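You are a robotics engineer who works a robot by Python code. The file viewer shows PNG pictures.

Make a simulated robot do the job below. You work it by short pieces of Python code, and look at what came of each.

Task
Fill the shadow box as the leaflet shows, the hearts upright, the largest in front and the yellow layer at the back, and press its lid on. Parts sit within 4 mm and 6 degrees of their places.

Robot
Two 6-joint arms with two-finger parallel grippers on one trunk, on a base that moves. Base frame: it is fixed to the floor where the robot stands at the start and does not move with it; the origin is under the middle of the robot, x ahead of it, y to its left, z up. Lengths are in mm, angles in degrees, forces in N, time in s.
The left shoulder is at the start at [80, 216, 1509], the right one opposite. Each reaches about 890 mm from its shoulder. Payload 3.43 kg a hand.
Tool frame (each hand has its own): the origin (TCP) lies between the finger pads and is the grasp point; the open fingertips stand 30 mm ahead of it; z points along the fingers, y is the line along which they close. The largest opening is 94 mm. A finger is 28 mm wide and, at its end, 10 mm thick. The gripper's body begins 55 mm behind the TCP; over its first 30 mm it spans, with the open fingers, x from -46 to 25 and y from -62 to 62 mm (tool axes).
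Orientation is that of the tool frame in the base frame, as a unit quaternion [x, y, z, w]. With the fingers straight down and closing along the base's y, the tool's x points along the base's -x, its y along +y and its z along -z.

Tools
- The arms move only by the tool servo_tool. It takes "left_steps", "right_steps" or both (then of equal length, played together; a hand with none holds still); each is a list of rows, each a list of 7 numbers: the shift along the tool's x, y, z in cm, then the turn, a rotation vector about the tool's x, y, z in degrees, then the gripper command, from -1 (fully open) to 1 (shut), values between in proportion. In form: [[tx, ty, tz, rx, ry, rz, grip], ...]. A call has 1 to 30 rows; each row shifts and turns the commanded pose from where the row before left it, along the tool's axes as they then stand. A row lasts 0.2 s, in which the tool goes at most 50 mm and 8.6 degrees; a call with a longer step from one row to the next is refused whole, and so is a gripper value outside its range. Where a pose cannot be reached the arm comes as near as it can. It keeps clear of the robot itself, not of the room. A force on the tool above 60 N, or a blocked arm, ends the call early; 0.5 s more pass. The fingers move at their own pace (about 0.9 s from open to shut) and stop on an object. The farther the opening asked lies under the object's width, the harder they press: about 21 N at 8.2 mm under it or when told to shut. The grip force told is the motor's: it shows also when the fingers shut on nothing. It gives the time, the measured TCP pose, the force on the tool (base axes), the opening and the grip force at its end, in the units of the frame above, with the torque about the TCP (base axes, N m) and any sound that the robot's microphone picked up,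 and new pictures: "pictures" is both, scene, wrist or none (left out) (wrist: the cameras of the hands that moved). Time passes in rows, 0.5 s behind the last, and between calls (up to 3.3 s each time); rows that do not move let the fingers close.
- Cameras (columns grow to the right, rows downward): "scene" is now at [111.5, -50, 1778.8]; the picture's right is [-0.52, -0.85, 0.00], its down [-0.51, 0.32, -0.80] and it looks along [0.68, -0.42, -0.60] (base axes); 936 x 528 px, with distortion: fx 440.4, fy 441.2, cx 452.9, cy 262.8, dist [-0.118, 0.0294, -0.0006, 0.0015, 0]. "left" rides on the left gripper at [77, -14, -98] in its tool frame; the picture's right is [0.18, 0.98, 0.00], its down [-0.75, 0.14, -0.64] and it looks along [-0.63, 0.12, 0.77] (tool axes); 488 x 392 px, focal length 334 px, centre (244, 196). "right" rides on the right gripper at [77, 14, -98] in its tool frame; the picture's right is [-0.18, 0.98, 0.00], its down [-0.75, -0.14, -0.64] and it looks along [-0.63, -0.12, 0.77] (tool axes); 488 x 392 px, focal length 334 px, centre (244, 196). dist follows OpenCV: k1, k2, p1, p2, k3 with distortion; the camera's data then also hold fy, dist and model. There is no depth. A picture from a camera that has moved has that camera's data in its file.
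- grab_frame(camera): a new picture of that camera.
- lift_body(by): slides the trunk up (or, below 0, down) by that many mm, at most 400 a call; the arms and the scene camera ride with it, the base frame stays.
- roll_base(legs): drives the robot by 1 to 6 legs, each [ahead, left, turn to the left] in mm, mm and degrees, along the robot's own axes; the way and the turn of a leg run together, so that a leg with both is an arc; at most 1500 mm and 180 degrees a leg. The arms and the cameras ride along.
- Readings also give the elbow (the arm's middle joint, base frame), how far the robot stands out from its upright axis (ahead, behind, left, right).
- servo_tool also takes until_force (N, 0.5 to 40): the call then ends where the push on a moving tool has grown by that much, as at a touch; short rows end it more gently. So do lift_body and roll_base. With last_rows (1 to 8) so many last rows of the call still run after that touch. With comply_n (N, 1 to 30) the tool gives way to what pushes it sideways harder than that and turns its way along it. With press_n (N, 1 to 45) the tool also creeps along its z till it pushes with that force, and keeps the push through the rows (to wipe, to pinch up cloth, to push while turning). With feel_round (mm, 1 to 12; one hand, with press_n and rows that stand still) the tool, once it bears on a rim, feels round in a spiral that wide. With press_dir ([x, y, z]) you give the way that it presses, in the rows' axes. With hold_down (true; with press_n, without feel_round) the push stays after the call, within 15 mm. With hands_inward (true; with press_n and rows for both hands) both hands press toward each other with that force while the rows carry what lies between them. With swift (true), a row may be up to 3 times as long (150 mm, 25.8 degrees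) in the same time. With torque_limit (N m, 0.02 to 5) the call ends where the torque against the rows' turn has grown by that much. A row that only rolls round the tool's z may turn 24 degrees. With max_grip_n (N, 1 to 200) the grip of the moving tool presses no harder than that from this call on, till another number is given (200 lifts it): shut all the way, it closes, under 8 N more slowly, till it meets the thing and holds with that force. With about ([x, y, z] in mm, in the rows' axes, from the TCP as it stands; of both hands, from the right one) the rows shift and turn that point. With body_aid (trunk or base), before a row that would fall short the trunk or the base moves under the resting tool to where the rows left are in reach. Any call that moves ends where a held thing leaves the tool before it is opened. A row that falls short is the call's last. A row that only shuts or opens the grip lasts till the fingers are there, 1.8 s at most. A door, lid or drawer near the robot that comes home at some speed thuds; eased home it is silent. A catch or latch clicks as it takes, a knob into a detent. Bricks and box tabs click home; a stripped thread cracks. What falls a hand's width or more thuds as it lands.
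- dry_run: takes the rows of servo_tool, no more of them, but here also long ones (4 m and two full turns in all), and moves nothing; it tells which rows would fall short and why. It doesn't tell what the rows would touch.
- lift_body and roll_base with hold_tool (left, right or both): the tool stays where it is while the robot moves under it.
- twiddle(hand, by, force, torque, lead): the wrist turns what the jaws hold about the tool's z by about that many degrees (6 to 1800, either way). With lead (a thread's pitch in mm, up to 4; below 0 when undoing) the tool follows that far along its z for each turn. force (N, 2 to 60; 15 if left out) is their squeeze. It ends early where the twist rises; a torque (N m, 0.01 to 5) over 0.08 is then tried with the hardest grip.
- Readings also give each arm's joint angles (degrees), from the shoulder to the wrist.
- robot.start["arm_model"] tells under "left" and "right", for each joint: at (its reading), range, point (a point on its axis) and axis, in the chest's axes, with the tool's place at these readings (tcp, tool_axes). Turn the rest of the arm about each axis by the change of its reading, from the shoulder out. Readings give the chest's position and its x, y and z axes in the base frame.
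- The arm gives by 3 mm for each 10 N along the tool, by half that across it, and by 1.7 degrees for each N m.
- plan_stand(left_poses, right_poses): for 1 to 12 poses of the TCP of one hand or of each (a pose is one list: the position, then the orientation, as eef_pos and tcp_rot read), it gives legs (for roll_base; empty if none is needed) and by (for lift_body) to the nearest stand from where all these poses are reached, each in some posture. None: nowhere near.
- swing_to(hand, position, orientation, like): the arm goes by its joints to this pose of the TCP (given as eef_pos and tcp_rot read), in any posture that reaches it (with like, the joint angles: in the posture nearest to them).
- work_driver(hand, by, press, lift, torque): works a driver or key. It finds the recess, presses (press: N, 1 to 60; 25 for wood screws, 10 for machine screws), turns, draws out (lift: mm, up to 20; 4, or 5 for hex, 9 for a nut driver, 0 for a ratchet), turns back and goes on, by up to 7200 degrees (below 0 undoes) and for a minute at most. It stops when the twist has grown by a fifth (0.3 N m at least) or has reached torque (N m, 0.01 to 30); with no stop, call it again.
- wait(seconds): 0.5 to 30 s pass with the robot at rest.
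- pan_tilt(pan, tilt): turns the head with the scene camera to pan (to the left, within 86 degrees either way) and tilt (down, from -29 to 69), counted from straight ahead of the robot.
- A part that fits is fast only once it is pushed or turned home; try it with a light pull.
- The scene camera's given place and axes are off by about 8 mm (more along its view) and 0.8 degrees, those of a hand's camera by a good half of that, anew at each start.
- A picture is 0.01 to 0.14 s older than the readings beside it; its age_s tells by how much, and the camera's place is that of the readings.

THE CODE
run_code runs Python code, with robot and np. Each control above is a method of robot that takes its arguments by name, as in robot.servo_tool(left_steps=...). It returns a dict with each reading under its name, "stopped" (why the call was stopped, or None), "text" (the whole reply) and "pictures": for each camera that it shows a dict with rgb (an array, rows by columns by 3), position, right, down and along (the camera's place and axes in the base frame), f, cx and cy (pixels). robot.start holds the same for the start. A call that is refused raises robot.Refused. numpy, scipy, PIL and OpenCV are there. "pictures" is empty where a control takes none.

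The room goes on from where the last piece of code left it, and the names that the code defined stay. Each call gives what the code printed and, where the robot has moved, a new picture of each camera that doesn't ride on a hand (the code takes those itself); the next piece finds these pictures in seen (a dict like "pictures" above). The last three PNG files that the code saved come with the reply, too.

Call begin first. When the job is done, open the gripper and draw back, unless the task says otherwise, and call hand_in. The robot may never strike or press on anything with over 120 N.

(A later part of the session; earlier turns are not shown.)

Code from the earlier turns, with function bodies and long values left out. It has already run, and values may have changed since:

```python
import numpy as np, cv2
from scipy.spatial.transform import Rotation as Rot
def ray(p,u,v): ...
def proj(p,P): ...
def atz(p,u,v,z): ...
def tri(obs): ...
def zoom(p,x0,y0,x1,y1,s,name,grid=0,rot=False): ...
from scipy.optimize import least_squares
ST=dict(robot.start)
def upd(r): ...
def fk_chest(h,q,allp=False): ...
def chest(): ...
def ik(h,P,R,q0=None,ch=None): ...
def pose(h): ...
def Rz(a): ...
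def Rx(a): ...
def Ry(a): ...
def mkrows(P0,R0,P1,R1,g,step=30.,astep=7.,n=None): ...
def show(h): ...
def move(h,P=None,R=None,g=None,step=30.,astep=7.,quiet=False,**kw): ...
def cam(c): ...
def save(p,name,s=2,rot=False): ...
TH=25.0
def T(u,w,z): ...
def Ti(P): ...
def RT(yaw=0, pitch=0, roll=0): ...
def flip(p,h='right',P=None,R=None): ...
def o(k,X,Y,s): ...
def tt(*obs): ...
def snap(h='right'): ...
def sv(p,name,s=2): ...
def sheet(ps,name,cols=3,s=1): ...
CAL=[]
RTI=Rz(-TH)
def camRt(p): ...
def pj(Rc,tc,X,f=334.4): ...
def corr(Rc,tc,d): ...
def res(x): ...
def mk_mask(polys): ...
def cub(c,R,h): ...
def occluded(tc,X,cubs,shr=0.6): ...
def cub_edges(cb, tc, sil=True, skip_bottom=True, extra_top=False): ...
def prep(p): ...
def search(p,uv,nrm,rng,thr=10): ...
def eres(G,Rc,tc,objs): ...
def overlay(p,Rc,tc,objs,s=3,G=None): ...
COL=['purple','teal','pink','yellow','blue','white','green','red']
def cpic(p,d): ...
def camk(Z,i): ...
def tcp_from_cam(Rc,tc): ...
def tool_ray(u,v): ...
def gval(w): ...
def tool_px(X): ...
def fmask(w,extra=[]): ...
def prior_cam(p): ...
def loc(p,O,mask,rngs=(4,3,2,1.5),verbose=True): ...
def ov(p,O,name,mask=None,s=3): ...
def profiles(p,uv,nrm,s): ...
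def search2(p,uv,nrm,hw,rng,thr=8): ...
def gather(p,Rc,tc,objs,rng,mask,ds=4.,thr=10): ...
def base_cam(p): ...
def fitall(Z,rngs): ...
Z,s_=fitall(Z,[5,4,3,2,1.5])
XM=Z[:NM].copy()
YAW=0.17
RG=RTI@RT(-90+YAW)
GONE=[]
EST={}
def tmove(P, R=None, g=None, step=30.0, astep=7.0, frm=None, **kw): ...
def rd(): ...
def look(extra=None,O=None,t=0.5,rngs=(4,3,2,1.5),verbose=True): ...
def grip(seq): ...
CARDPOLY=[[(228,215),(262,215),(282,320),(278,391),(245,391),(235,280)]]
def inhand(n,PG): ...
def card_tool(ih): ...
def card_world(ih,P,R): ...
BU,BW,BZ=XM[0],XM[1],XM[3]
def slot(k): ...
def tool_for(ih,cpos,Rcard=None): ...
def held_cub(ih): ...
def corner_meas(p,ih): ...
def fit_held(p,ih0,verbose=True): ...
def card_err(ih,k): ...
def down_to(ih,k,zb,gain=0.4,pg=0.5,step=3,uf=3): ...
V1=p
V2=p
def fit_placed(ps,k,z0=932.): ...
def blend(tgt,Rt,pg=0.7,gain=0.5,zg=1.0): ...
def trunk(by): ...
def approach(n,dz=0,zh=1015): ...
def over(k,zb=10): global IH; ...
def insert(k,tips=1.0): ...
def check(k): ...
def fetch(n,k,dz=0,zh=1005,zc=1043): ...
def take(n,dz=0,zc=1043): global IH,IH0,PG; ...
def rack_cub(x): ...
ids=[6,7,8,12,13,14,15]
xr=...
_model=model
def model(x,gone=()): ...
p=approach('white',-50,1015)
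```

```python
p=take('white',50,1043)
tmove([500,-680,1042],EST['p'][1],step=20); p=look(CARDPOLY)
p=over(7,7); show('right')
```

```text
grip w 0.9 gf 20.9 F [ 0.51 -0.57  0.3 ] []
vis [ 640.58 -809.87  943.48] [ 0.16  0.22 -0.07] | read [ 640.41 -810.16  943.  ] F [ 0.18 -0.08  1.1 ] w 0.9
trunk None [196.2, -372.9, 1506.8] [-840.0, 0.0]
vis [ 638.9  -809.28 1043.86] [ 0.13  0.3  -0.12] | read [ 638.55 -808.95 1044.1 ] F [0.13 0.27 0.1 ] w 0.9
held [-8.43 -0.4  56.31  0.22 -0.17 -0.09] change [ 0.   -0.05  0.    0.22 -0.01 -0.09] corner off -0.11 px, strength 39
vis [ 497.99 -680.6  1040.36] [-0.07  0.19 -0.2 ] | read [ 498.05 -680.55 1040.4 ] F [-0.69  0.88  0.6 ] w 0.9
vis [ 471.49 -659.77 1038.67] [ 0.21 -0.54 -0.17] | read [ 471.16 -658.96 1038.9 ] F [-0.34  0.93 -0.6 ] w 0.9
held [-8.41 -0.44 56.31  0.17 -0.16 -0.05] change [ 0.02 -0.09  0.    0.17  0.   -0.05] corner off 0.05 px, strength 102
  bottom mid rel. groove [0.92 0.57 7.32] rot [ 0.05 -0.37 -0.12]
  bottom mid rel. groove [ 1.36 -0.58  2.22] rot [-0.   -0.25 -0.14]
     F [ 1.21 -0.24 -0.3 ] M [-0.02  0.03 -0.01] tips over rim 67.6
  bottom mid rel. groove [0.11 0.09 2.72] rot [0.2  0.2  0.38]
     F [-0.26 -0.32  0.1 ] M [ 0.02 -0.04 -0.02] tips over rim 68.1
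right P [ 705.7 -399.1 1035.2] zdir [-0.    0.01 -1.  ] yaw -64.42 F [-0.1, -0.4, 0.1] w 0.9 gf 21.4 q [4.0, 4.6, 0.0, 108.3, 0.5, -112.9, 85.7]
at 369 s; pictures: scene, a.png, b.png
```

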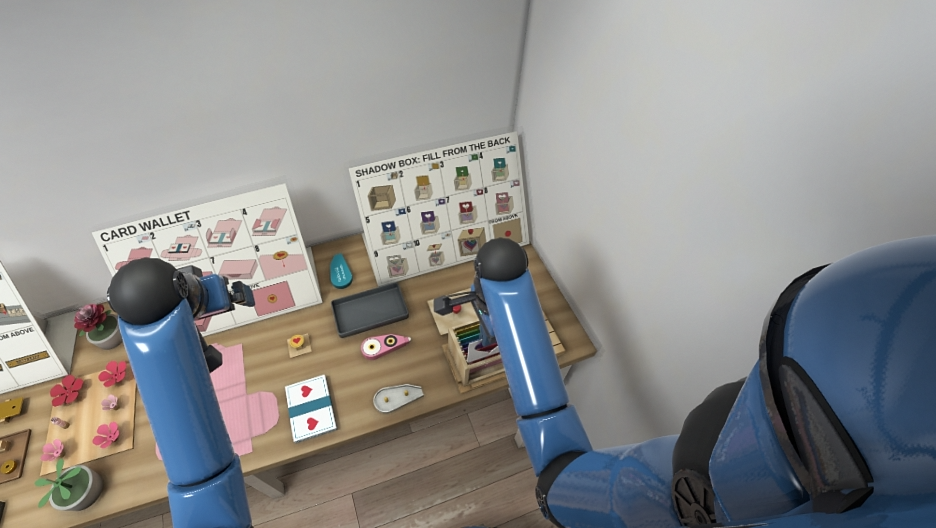

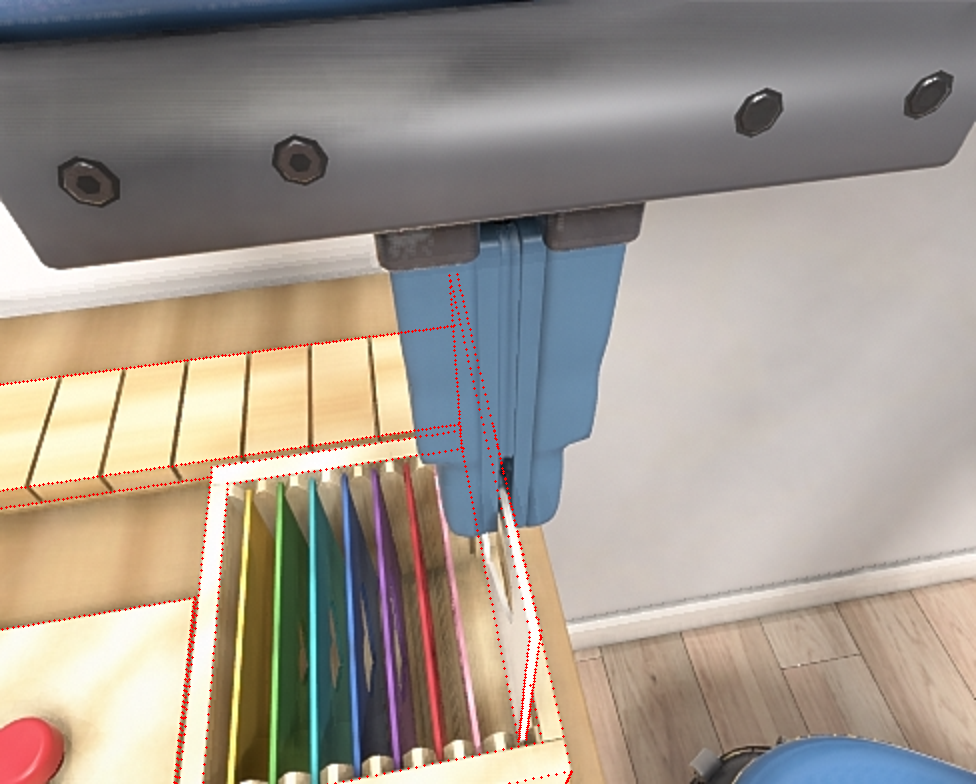

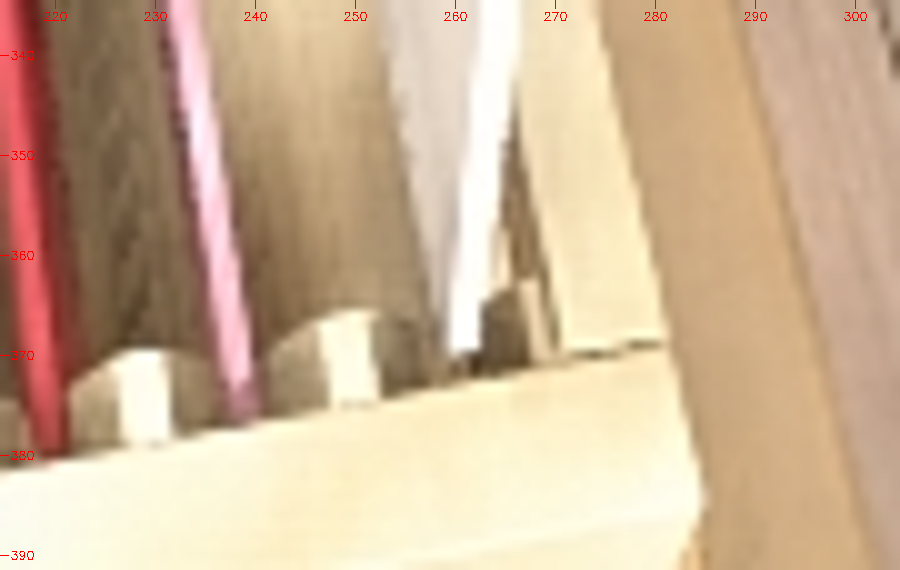

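```python
if insert(7,tips=3.0):
    a,b=check(7)
    for j in range(8): print(j,fit_placed([a,b],j))
```

```text
bottom mid rel. groove [-0.08  0.53 -4.38] rot [0.28 0.09 0.48]
     F [-0.42  0.53  0.3 ] M [-0.02  0.01 -0.02] tips over rim 61.0
  bottom mid rel. groove [ -0.27  -0.14 -22.66] rot [0.27 0.2  0.46]
     F [-0.04 -0.09  0.7 ] M [ 0.01  0.   -0.03] tips over rim 42.7
  bottom mid rel. groove [ -0.67  -0.34 -44.1 ] rot [-0.19  0.31 -0.09]
     F [-0.07 -0.63 -0.4 ] M [-0.    0.02  0.02] tips over rim 21.2
  bottom mid rel. groove [ -0.31  -0.14 -61.95] rot [-0.24  0.39 -0.08]
     F [-0.97 -0.65  0.6 ] M [-0.03 -0.03  0.  ] tips over rim 3.3
grip w 8.2 gf 0.0 F [-0.33  0.71  0.3 ] []
groove 6 [  0.29   0.   932.39  -0.05   0.  ]
groove 7 [  0.52  -0.   932.34  -0.13   0.  ]
0 [ -0.42   0.   932.25  -0.2   -0.  ]
1 [ -0.16   0.   932.25  -0.1    0.  ]
2 [ -0.04  -0.   932.29  -0.1    0.  ]
3 [ -0.35   0.   932.35  -0.09   0.  ]
4 [  0.25   0.   932.34  -0.06  -0.  ]
5 [ -0.23   0.   932.37  -0.16  -0.  ]
6 [  0.29   0.   932.39  -0.05   0.  ]
7 [  0.52  -0.   932.34  -0.13   0.  ]
at 386 s; pictures: scene, a.png
```

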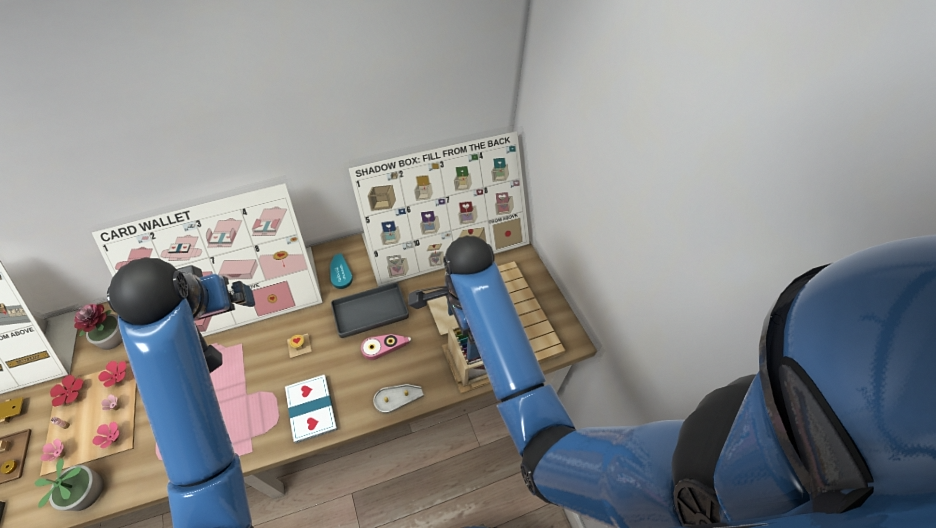

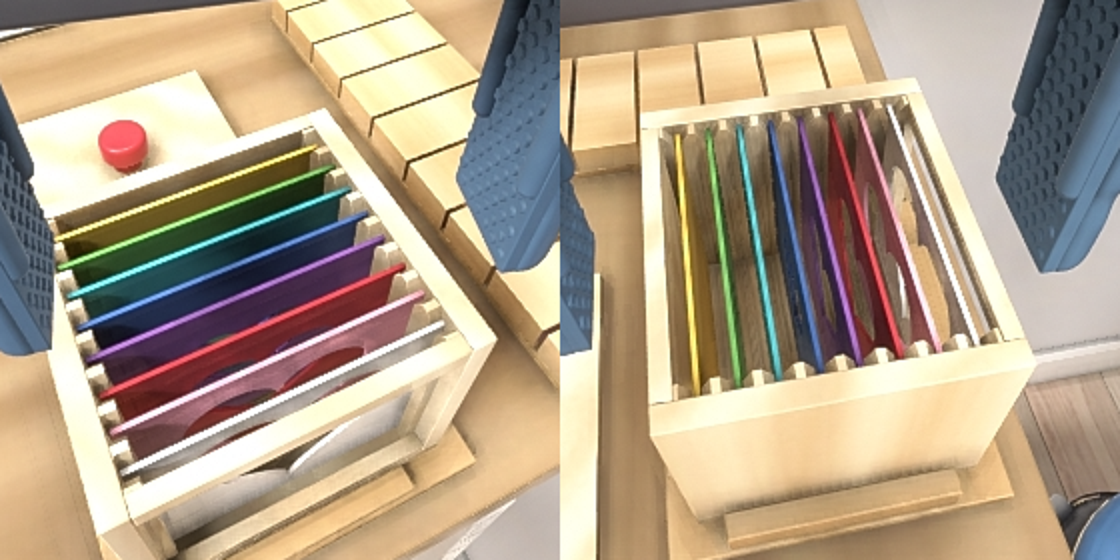

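```python
tmove([640,-610,1000],RG); trunk(-70)
tmove([643,-620,950],RG); K1=look(); zoom(K1,130,130,390,392,4,'a.png',20)
Rl=RTI@RT(-90,35); print(ik('right',T(640,-545,940),Rz(TH)@Rl))
tmove([640,-545,960],Rl,step=15,astep=5); tmove([640,-545,935],Rl,step=10,until_force=4)
K2=look(); sv(K2,'b.png',3)
```

```text
trunk None [196.1, -373.0, 1441.1] [-770.0, 70.0]
vis [ 644.03 -620.6   949.76] [-0.04 -0.01 -0.09] | read [ 643.78 -620.73  949.1 ] F [ 0.11  0.72 -0.2 ] w 94.0
(array([-21.16,  42.73,   0.  ,  37.19, -32.42, -93.45, 113.11]), 7.580539610311083e-13, 21.547316054121055)
vis [ 639.6  -544.57  934.82] [-34.81  -0.07  -0.12] | read [ 638.48 -544.33  934.9 ] F [-0.18 -0.14  0.8 ] w 94.0
at 395 s; pictures: scene, a.png, b.png
```

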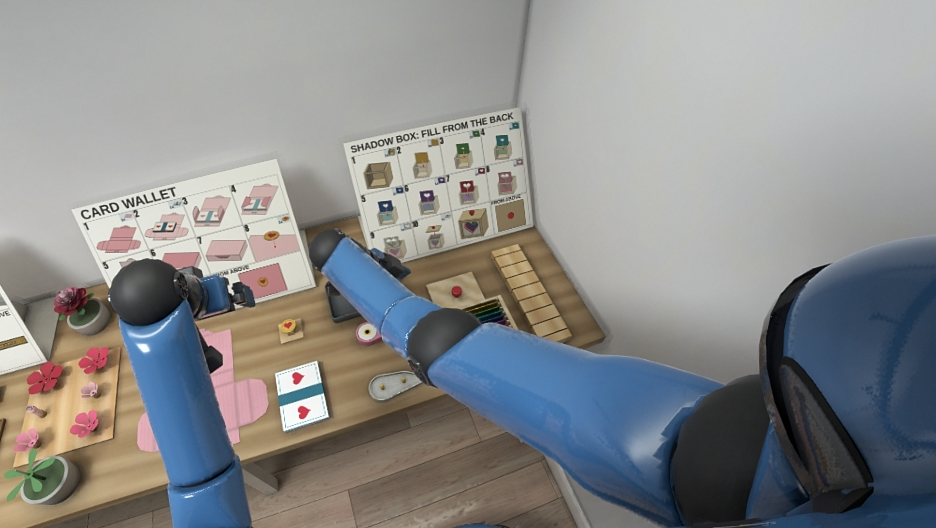

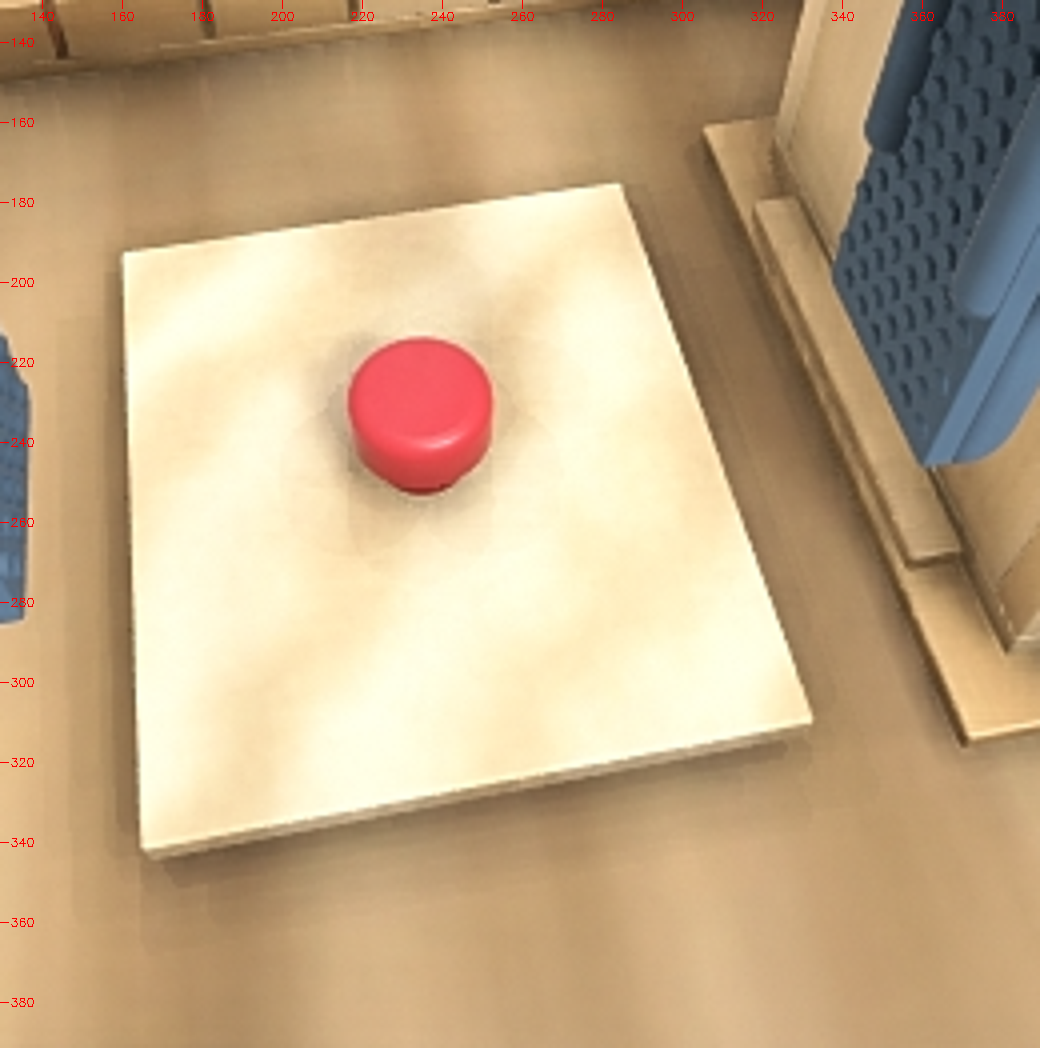

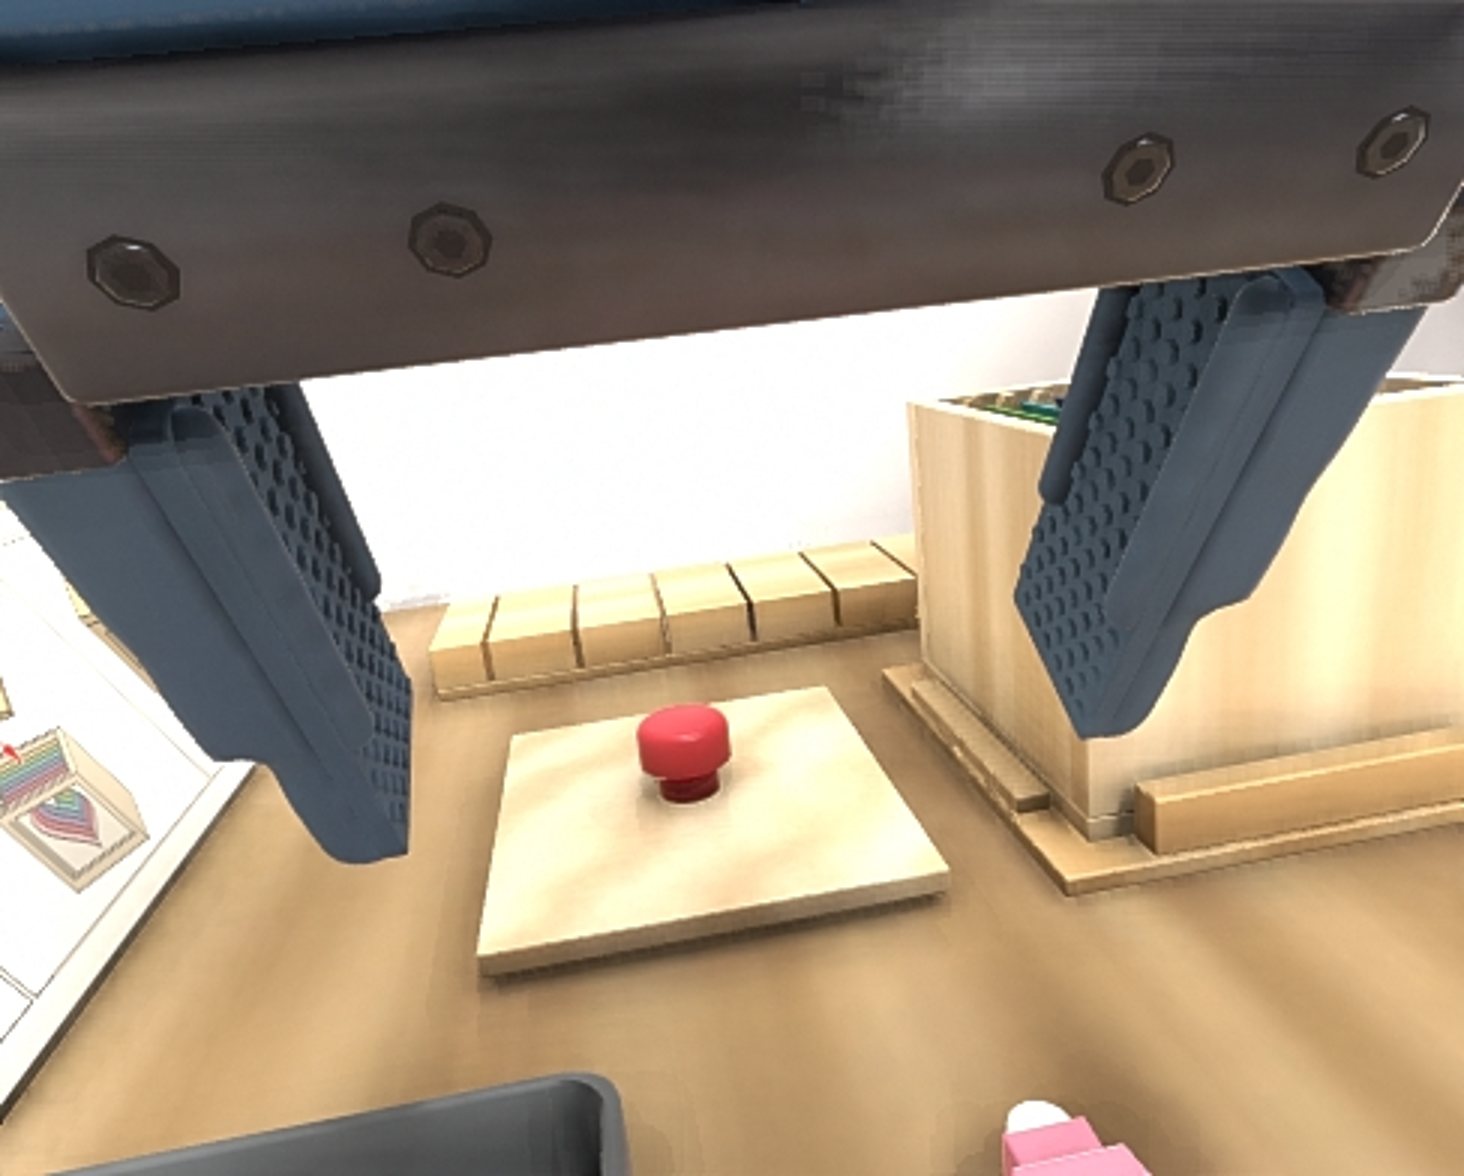

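```python
ps=[K1,K2,V1,V2]+[dict(CAL[i],cam=camk(Z,i)) for i in (3,4,11,0,10)]
def lid_cub(x,th=4.): return cub([x[0],x[1],x[3]-th/2],Rz(x[2]),[x[4],x[5],th/2])
xl=np.array(XM[12:18])
for rng in(2,1.5):
    Gs=[gather(p,*p['cam'],{'box':(model(XM)['box'][0],'occ'),'l':(lid_cub(xl),'inner')},rng,p['mask'],ds=2) for p in ps]
    s_=least_squares(lambda x:np.concatenate([eres(G,*p['cam'],{'l':(lid_cub(x),0)}) for G,p in zip(Gs,ps)]),xl); xl=s_.x
    print(xl,np.sqrt(np.mean(s_.fun**2)))
def vray(p,u,v):
    Rc,tc=p['cam']; return tc,Rc@np.array([(u-243.5)/334.4,(v-195.5)/334.4,1])
def atw(p,u,v,w):
    o_,d=vray(p,u,v); return o_+d*(w-o_[1])/d[1]
zoom(K2,150,220,330,335,8,'a.png',10)
wn=xl[1]+xl[5]
for X,Y in[(478,957),(480,976),(948,871),(948,888)]: print(atw(K2,X/3-.5,Y/3-.5,wn))
print('knob sides',atw(K2,637/3-.5,738/3,xl[1]),atw(K2,729/3-.5,727/3,xl[1]))
print('knob top back',atw(K2,682/3,704/3-.5,xl[1]-9),'head bottom front',atw(K2,687/3,780/3-.5,xl[1]+10),'neck',atw(K2,660/3-.5,790/3,xl[1]),atw(K2,720/3-.5,783/3,xl[1]))
print('cradle corner',atw(K2,1068/3,881/3-.5,BW+XM[5]+11),atw(K2,1068/3,894/3-.5,BW+XM[5]+11))
```

```text
[ 643.56 -662.58    0.15  849.73   49.95   56.63] 0.1459739492506086
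[ 643.56 -662.58    0.15  849.74   49.95   56.63] 0.14413504783482223
[ 693.03 -605.95  849.3 ]
[ 693.4  -605.95  844.88]
[ 594.03 -605.95  849.53]
[ 594.25 -605.95  845.45]
knob sides [ 655.41 -662.58  866.3 ] [ 631.61 -662.58  865.27]
knob top back [ 642.01 -671.58  870.34] head bottom front [ 644.17 -652.58  857.63] neck [ 651.48 -662.58  850.85] [ 635.72 -662.58  850.  ]
cradle corner [ 569.33 -600.8   845.31] [ 569.39 -600.8   842.18]
at 395 s; pictures: a.png
```

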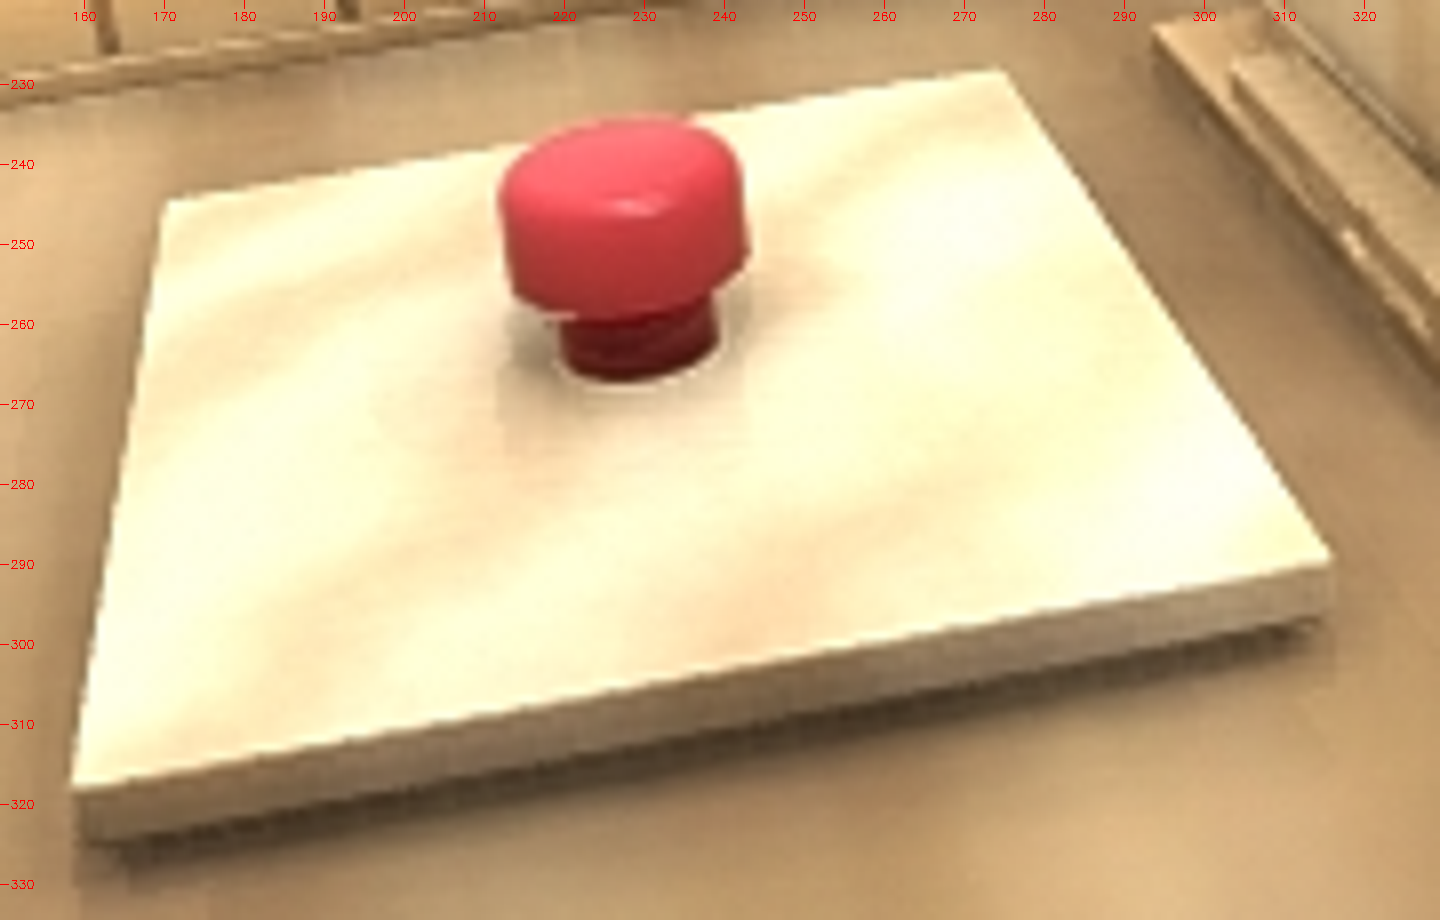

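```python
XM[12:18]=xl
_model2=model
def model(x,gone=()):
    O=_model2(x,gone)
    O['lid']=(lid_cub(xl),'inner')
    if 'lid' in gone: del O['lid']
    return O
tmove([640,-560,965],Rl,step=15)
tmove([643.5,-640,960],RG,g=gval(46),step=15,astep=5)
tg=np.array([xl[0],xl[1],915.])
tmove(tg,step=12); p=look()
tg[2]=883.5; r=tmove(*blend(tg,RG),step=6,until_force=4); p=look()
for i in range(3):
    e=EST['p'][0]-tg; rv=Rot.from_matrix(EST['p'][1]@RG.T).as_rotvec(degrees=True)
    if abs(e[0])<0.5 and abs(e[1])<0.8 and abs(e[2])<1 and np.abs(rv).max()<.35: break
    tmove(*blend(tg,RG,0.6,0.5,0.6)); p=look()
print(EST['p'][0]-tg); ov(p,p['O'],'a.png',s=2)
```

```text
vis [ 641.63 -662.    913.91] [-0.06 -0.16  0.15] | read [ 641.46 -661.69  914.1 ] F [-0.72  0.11  0.9 ] w 45.5
vis [ 645.54 -662.82  884.92] [ 0.04 -0.13  0.08] | read [ 645.47 -662.79  885.2 ] F [-0.04 -0.09 -0.5 ] w 45.5
vis [ 642.54 -662.02  883.85] [-0.02 -0.12  0.21] | read [ 642.14 -662.12  883.7 ] F [ 0.18 -0.08  0.5 ] w 45.5
vis [ 642.88 -662.06  883.59] [-0.02 -0.13  0.21] | read [ 642.46 -662.15  883.4 ] F [0.16 0.59 1.6 ] w 45.5
vis [ 645.27 -663.42  882.79] [ 0.07  0.27 -0.28] | read [ 645.41 -663.86  883.  ] F [ 0.1  -0.27 -0.1 ] w 45.5
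[ 1.71 -0.83 -0.71]
at 405 s; pictures: scene, a.png
```

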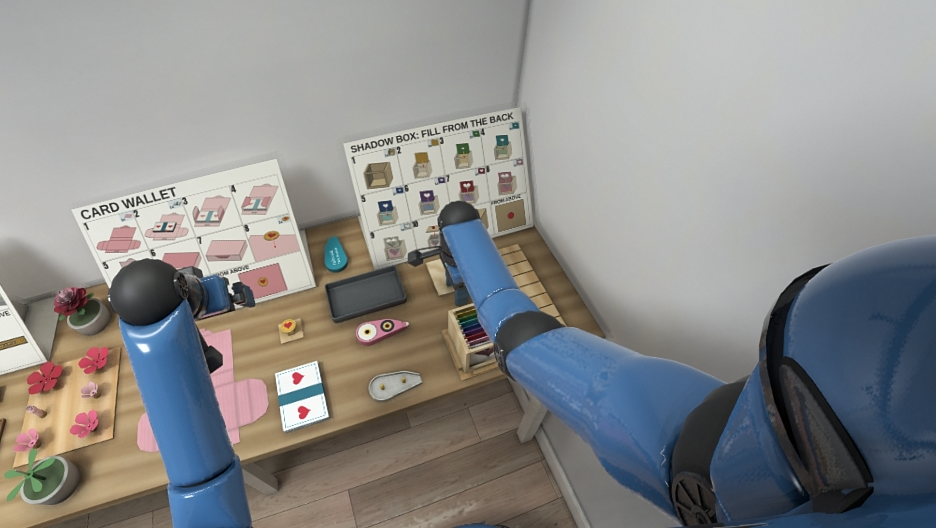

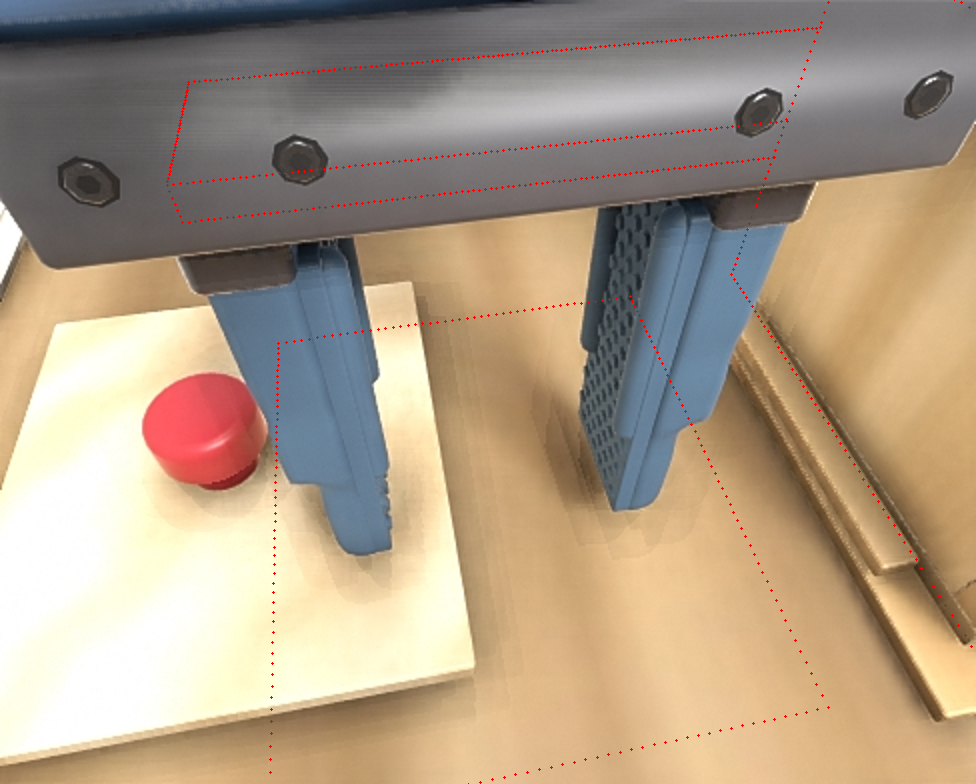

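```python
print(ST['text'])
GONE.append('lid')
EST['p']=rd(); P,R=EST['p']
tmove(P+[0,0,70],R,step=7,until_force=4)
tmove([660,-630,985],RG,g=-1,step=15); L1=look(); sv(L1,'a.png',2)
tmove([620,-660,1000],RTI@RT(-30),step=15); L2=look(); sv(L2,'b.png',2)
```

```text
time: 404.6
left_eef_pos: [623.3, 36.0, 1118.6]
left_tcp_rot: [-0.208, 0.943, 0.058, 0.252]
left_force: [-0.9, 0.1, 0.7]
left_mean force: [-0.01, -0.23, -0.16]
left_moment: [-0.01, -0.02, 0.03]
left_gripper_width: 94.0
left_gripper_force: 0.0
left_joint angles: [-4.0, 14.6, 0.0, 120.2, -2.2, -104.8, 2.7]
left_elbow: [292.4, -100.6, 1098.8]
right_eef_pos: [865.5, -328.9, 883.0]
right_tcp_rot: [0.538, 0.843, -0.002, -0.003]
right_force: [0.2, -0.2, -0.1]
right_mean force: [0.18, 0.29, -0.18]
right_moment: [-0.04, -0.01, 0.03]
right_gripper_width: 45.5
right_gripper_force: 0.0
right_joint angles: [2.8, 34.4, 0.0, 48.8, 0.1, -83.5, 87.2]
right_elbow: [577.7, -445.1, 1164.2]
trunk travel left (down, up): [-770.0, 70.0]
robot x, y, heading: [197.6, -373.5, 24.9]
stands out: [674.0, 394.0, 348.0, 369.0]
chest position: [196.3, -373.2, 1439.3]
chest axes: [[0.9063, 0.4226, -0.0003], [-0.4226, 0.9063, 0.0], [0.0003, 0.0001, 1.0]]
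head pan, tilt: [-20.0, 52.0]
vis [ 658.35 -628.31  985.24] [-0.12 -0.12  0.08] | read [ 658.24 -629.24  983.9 ] F [ 0.73 -0.56  0.4 ] w 93.9
vis [ 620.87 -660.45 1000.38] [-0.15  0.21 60.  ] | read [ 621.15 -661.71 1001.1 ] F [0.71 0.11 0.6 ] w 93.9
at 412 s; pictures: scene, a.png, b.png
```

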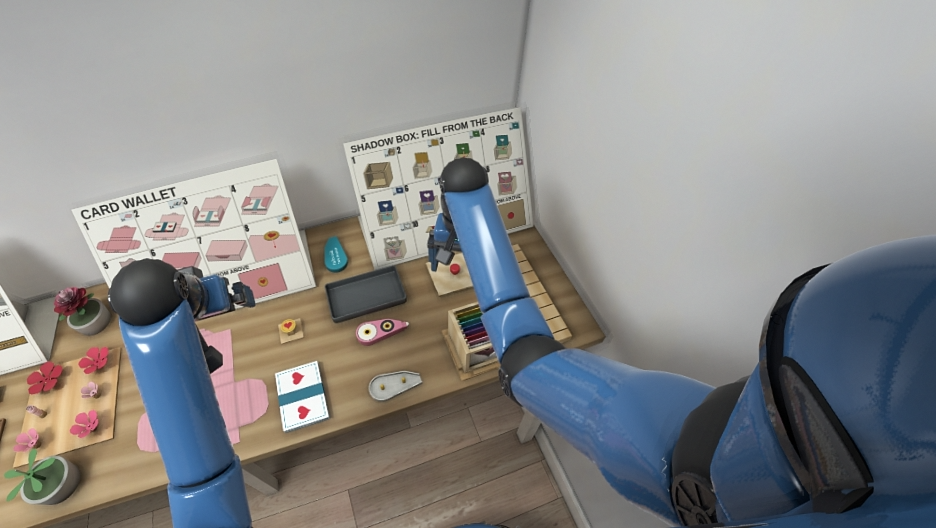

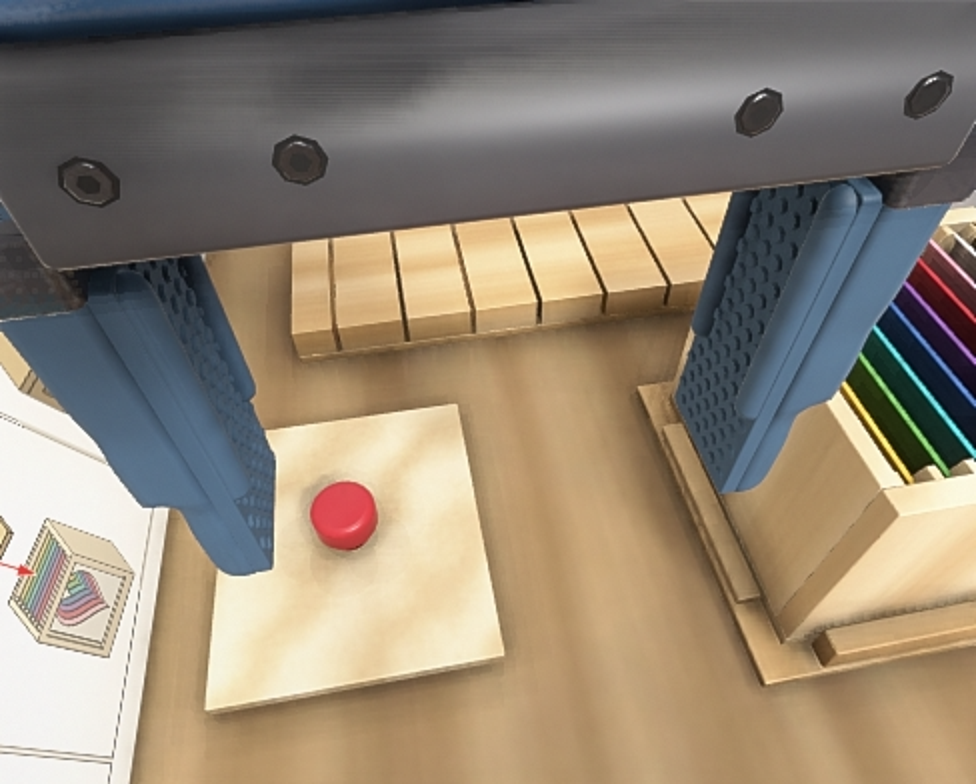

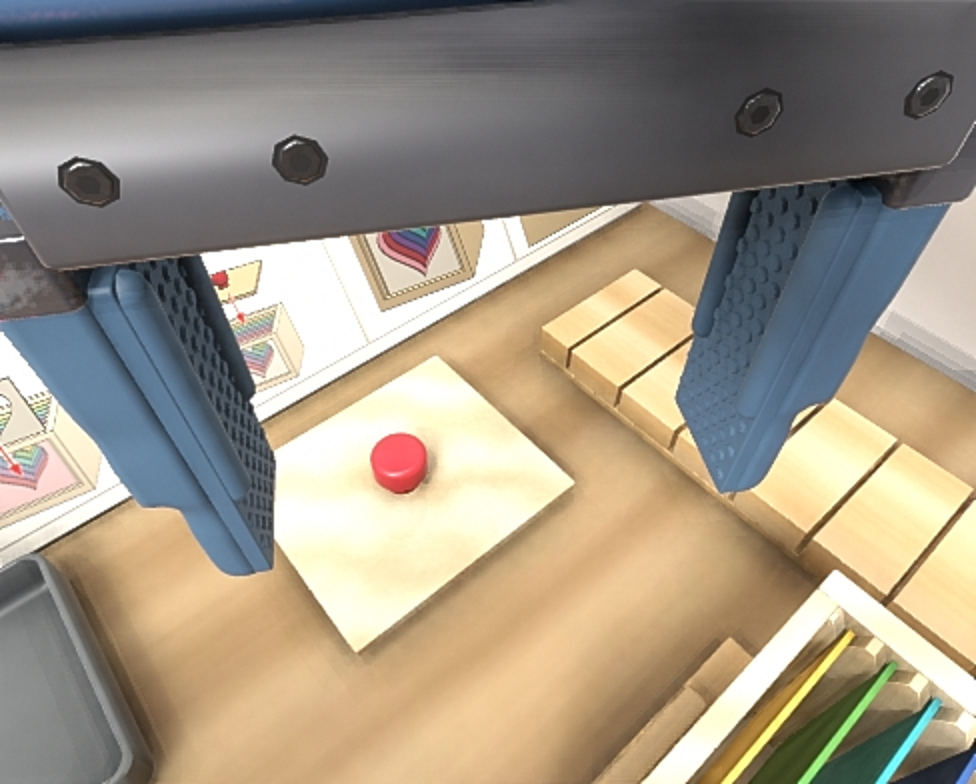

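```python
def atzz(p,u,v,z):
    o_,d=vray(p,u,v); return o_+d*(z-o_[2])/d[2]
cs=[atzz(L1,457/2,404/2,849.7),atzz(L1,503/2,656/2,849.7),atzz(L1,205/2,709/2,849.7),atzz(L2,437/2,355/2,849.7)]
print(np.array(cs)); c0=np.mean(cs,0)
XL0=xl.copy()
def fit_lid(ps,x0,rngs=(5,3,1.5)):
    x=x0.copy()
    for rng in rngs:
        Gs=[gather(p,*p['cam'],{'box':(model(XM)['box'][0],'occ'),'l':(lid_cub(x),'inner')},rng,p['mask'],ds=2) for p in ps]
        s_=least_squares(lambda y:np.concatenate([eres(G,*p['cam'],{'l':(lid_cub(np.r_[y,x0[4:]]),0)}) for G,p in zip(Gs,ps)]),x[:4]); x=np.r_[s_.x,x0[4:]]
    print('lid',x,'rms',np.sqrt(np.mean(s_.fun**2)),len(s_.fun)); return x
e=cs[1]-cs[0]
xl=fit_lid([L1,L2],np.r_[c0[:2],-np.degrees(np.arctan2(e[0],e[1])),XL0[3:]])
print('shift',xl[:3]-XL0[:3])
print('leaflet foot',atzz(L1,168/2,510/2,843),atzz(L1,131/2,780/2,843),atzz(L2,640/2,207/2,843))
def tri2(obs):
    A=np.zeros((3,3));b=np.zeros(3)
    for p,u,v in obs:
        o_,d=vray(p,u,v); d=d/np.linalg.norm(d); M=np.eye(3)-np.outer(d,d);A+=M;b+=M@o_
    return np.linalg.solve(A,b)
print('arrow tip on leaflet',tri2([(L1,35/2,573/2),(L2,243/2,321/2)]))
print(tt(o('b',1274,758,3),o('c',744,545,2),o('d',913,356,3)),tt(o('b',1010,368,3),o('c',557,282,2)))
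O=model(XM,COL); ov(L2,O,'a.png',s=2)
c,C=chest()
for dz in(0,-40,-80,-110): print(dz,[(lambda q,e,m:(round(q[3]),round(q[5]),round(e,1)))(*ik('right',T(xl[0],xl[1],z),RT(-90),ch=(c+[0,0,dz],C))) for z in (883,990)])
```

```text
[[ 654.67 -736.68  849.7 ]
 [ 655.53 -624.22  849.7 ]
 [ 754.53 -625.    849.7 ]
 [ 753.65 -737.95  849.7 ]]
lid [ 704.89 -681.18   -0.1   849.71   49.95   56.63] rms 0.12700198947529326 342
shift [ 61.34 -18.6   -0.25]
leaflet foot [ 778.92 -708.59  843.  ] [ 778.07 -609.75  843.  ] [ 777.92 -921.4   843.  ]
arrow tip on leaflet [ 798.51 -664.19  886.27]
(array([ 795.68, -866.66,  892.93]), [0.3, 0.7, 0.4]) (array([ 894.73, -771.92, 1051.28]), [0.2, 0.2])
0 [(12, -65, 14.9), (46, -93, 0.0)]
-40 [(21, -74, 0.0), (54, -100, 0.0)]
-80 [(40, -87, 0.0), (59, -106, 0.0)]
-110 [(47, -93, 0.0), (62, -111, 0.0)]
at 412 s; pictures: a.png
```

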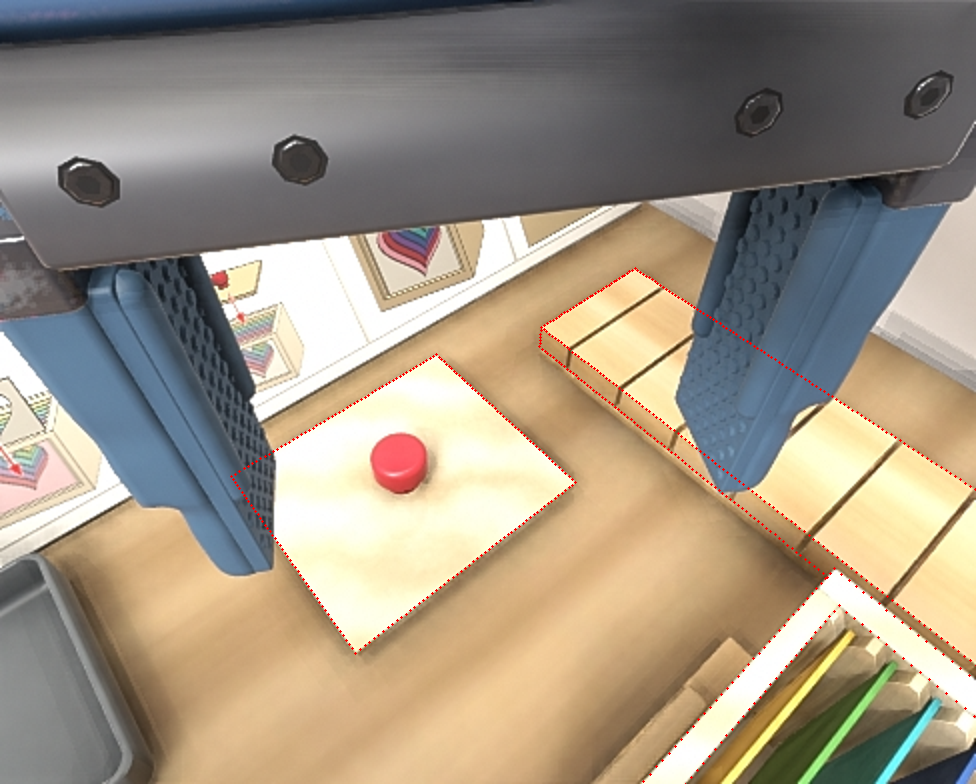

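```python
GONE.remove('lid')
RL=RTI@RT(-90+xl[2])
tmove([680,-675,985],RL,g=gval(46),step=15); trunk(-90)
tg=np.array([xl[0],xl[1],925.]); tmove(tg,RL,step=12); p=look()
def knob_px(p):
    a=p['rgb'].astype(int); m=(a[...,0]-a[...,1]>90)&(a[...,0]-a[...,2]>70)
    n,lab,st,cen=cv2.connectedComponentsWithStats(m.astype(np.uint8))
    k=1+np.argmax(st[1:,4]); return cen[k],st[k,4]
print(knob_px(p),pj(*p['cam'],[xl[0],xl[1],864]))
ov(p,p['O'],'a.png',s=2)
```

```text
trunk None [195.7, -372.7, 1352.0] [-680.0, 160.0]
vis [ 704.44 -680.71  924.11] [ 0.07 -0.17 -0.43] | read [ 704.8  -681.07  923.9 ] F [ 0.07 -1.03  0.1 ] w 45.7
(array([245.21, 270.61]), np.int32(1745)) [[244.85 270.31]]
at 419 s; pictures: scene, a.png
```

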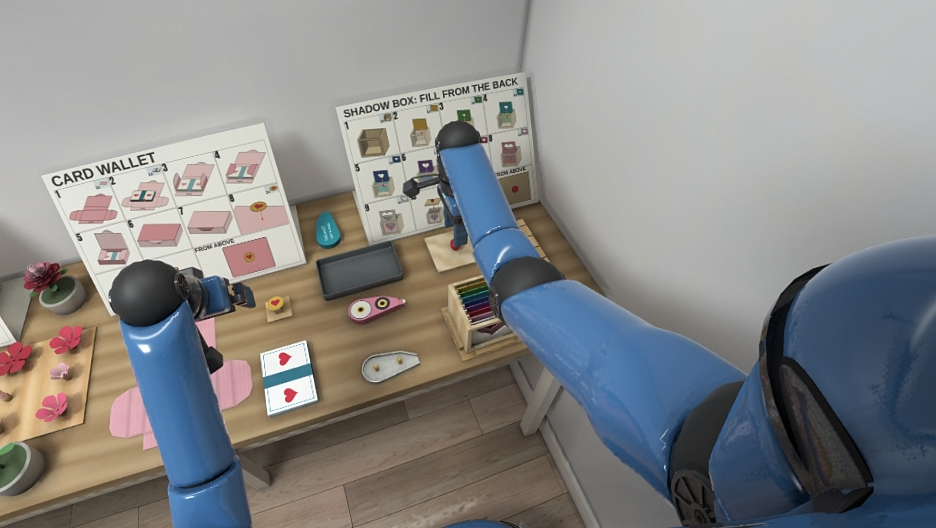

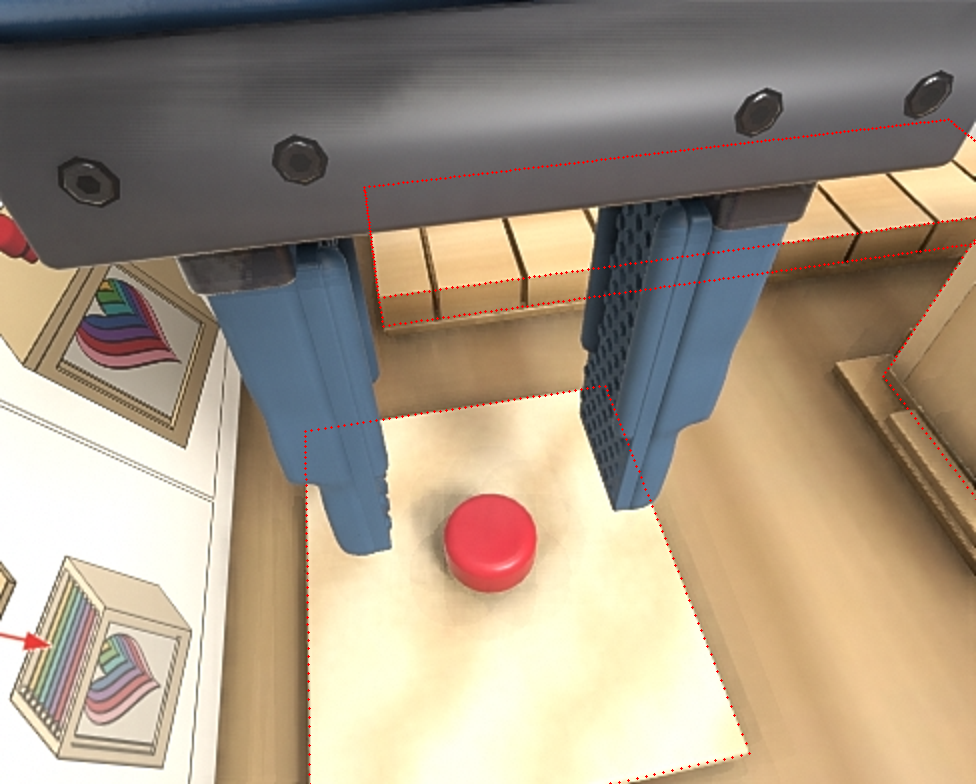

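```python
tg[2]=883.8; r=tmove(*blend(tg,RL),step=6,until_force=4); p=look()
kp,ka=knob_px(p); ex=pj(*p['cam'],[xl[0],xl[1],864])[0]; print(kp,ex)
e=EST['p'][0]-tg; print(e)
if np.linalg.norm(kp-ex)<6 and not r['stopped']:
    if abs(e[0])>0.7 or abs(e[1])>1 or abs(e[2])>1.2:
        tmove(*blend(tg,RL,0.6,0.5,0.6)); p=look(); print(EST['p'][0]-tg)
    ov(p,p['O'],'a.png',s=2); PRE=p
    grip([gval(36),gval(30),gval(26),gval(22),1,1,1])
    p=look(); LG=p; ov(p,p['O'],'b.png',s=2)
else: ov(p,p['O'],'a.png',s=2)
```

```text
vis [ 704.6  -682.26  881.94] [ 0.21 -0.16 -0.36] | read [ 704.43 -680.46  881.6 ] F [ 0.8   0.29 -0.4 ] w 45.7
[245.54 225.88] [245.13 226.17]
[-0.29 -1.07 -1.86]
vis [ 705.28 -680.43  883.91] [-0.02 -0.21 -0.38] | read [ 704.72 -679.6   883.3 ] F [0.43 0.46 0.6 ] w 45.7
[0.39 0.76 0.11]
grip w 22.4 gf 21.2 F [0.22 0.01 1.2 ] []
vis [ 705.08 -680.24  883.65] [ 0.05 -0.14  0.13] | read [ 704.84 -679.33  883.  ] F [-0.72  0.11  1.1 ] w 22.4
at 425 s; pictures: scene, a.png, b.png
```

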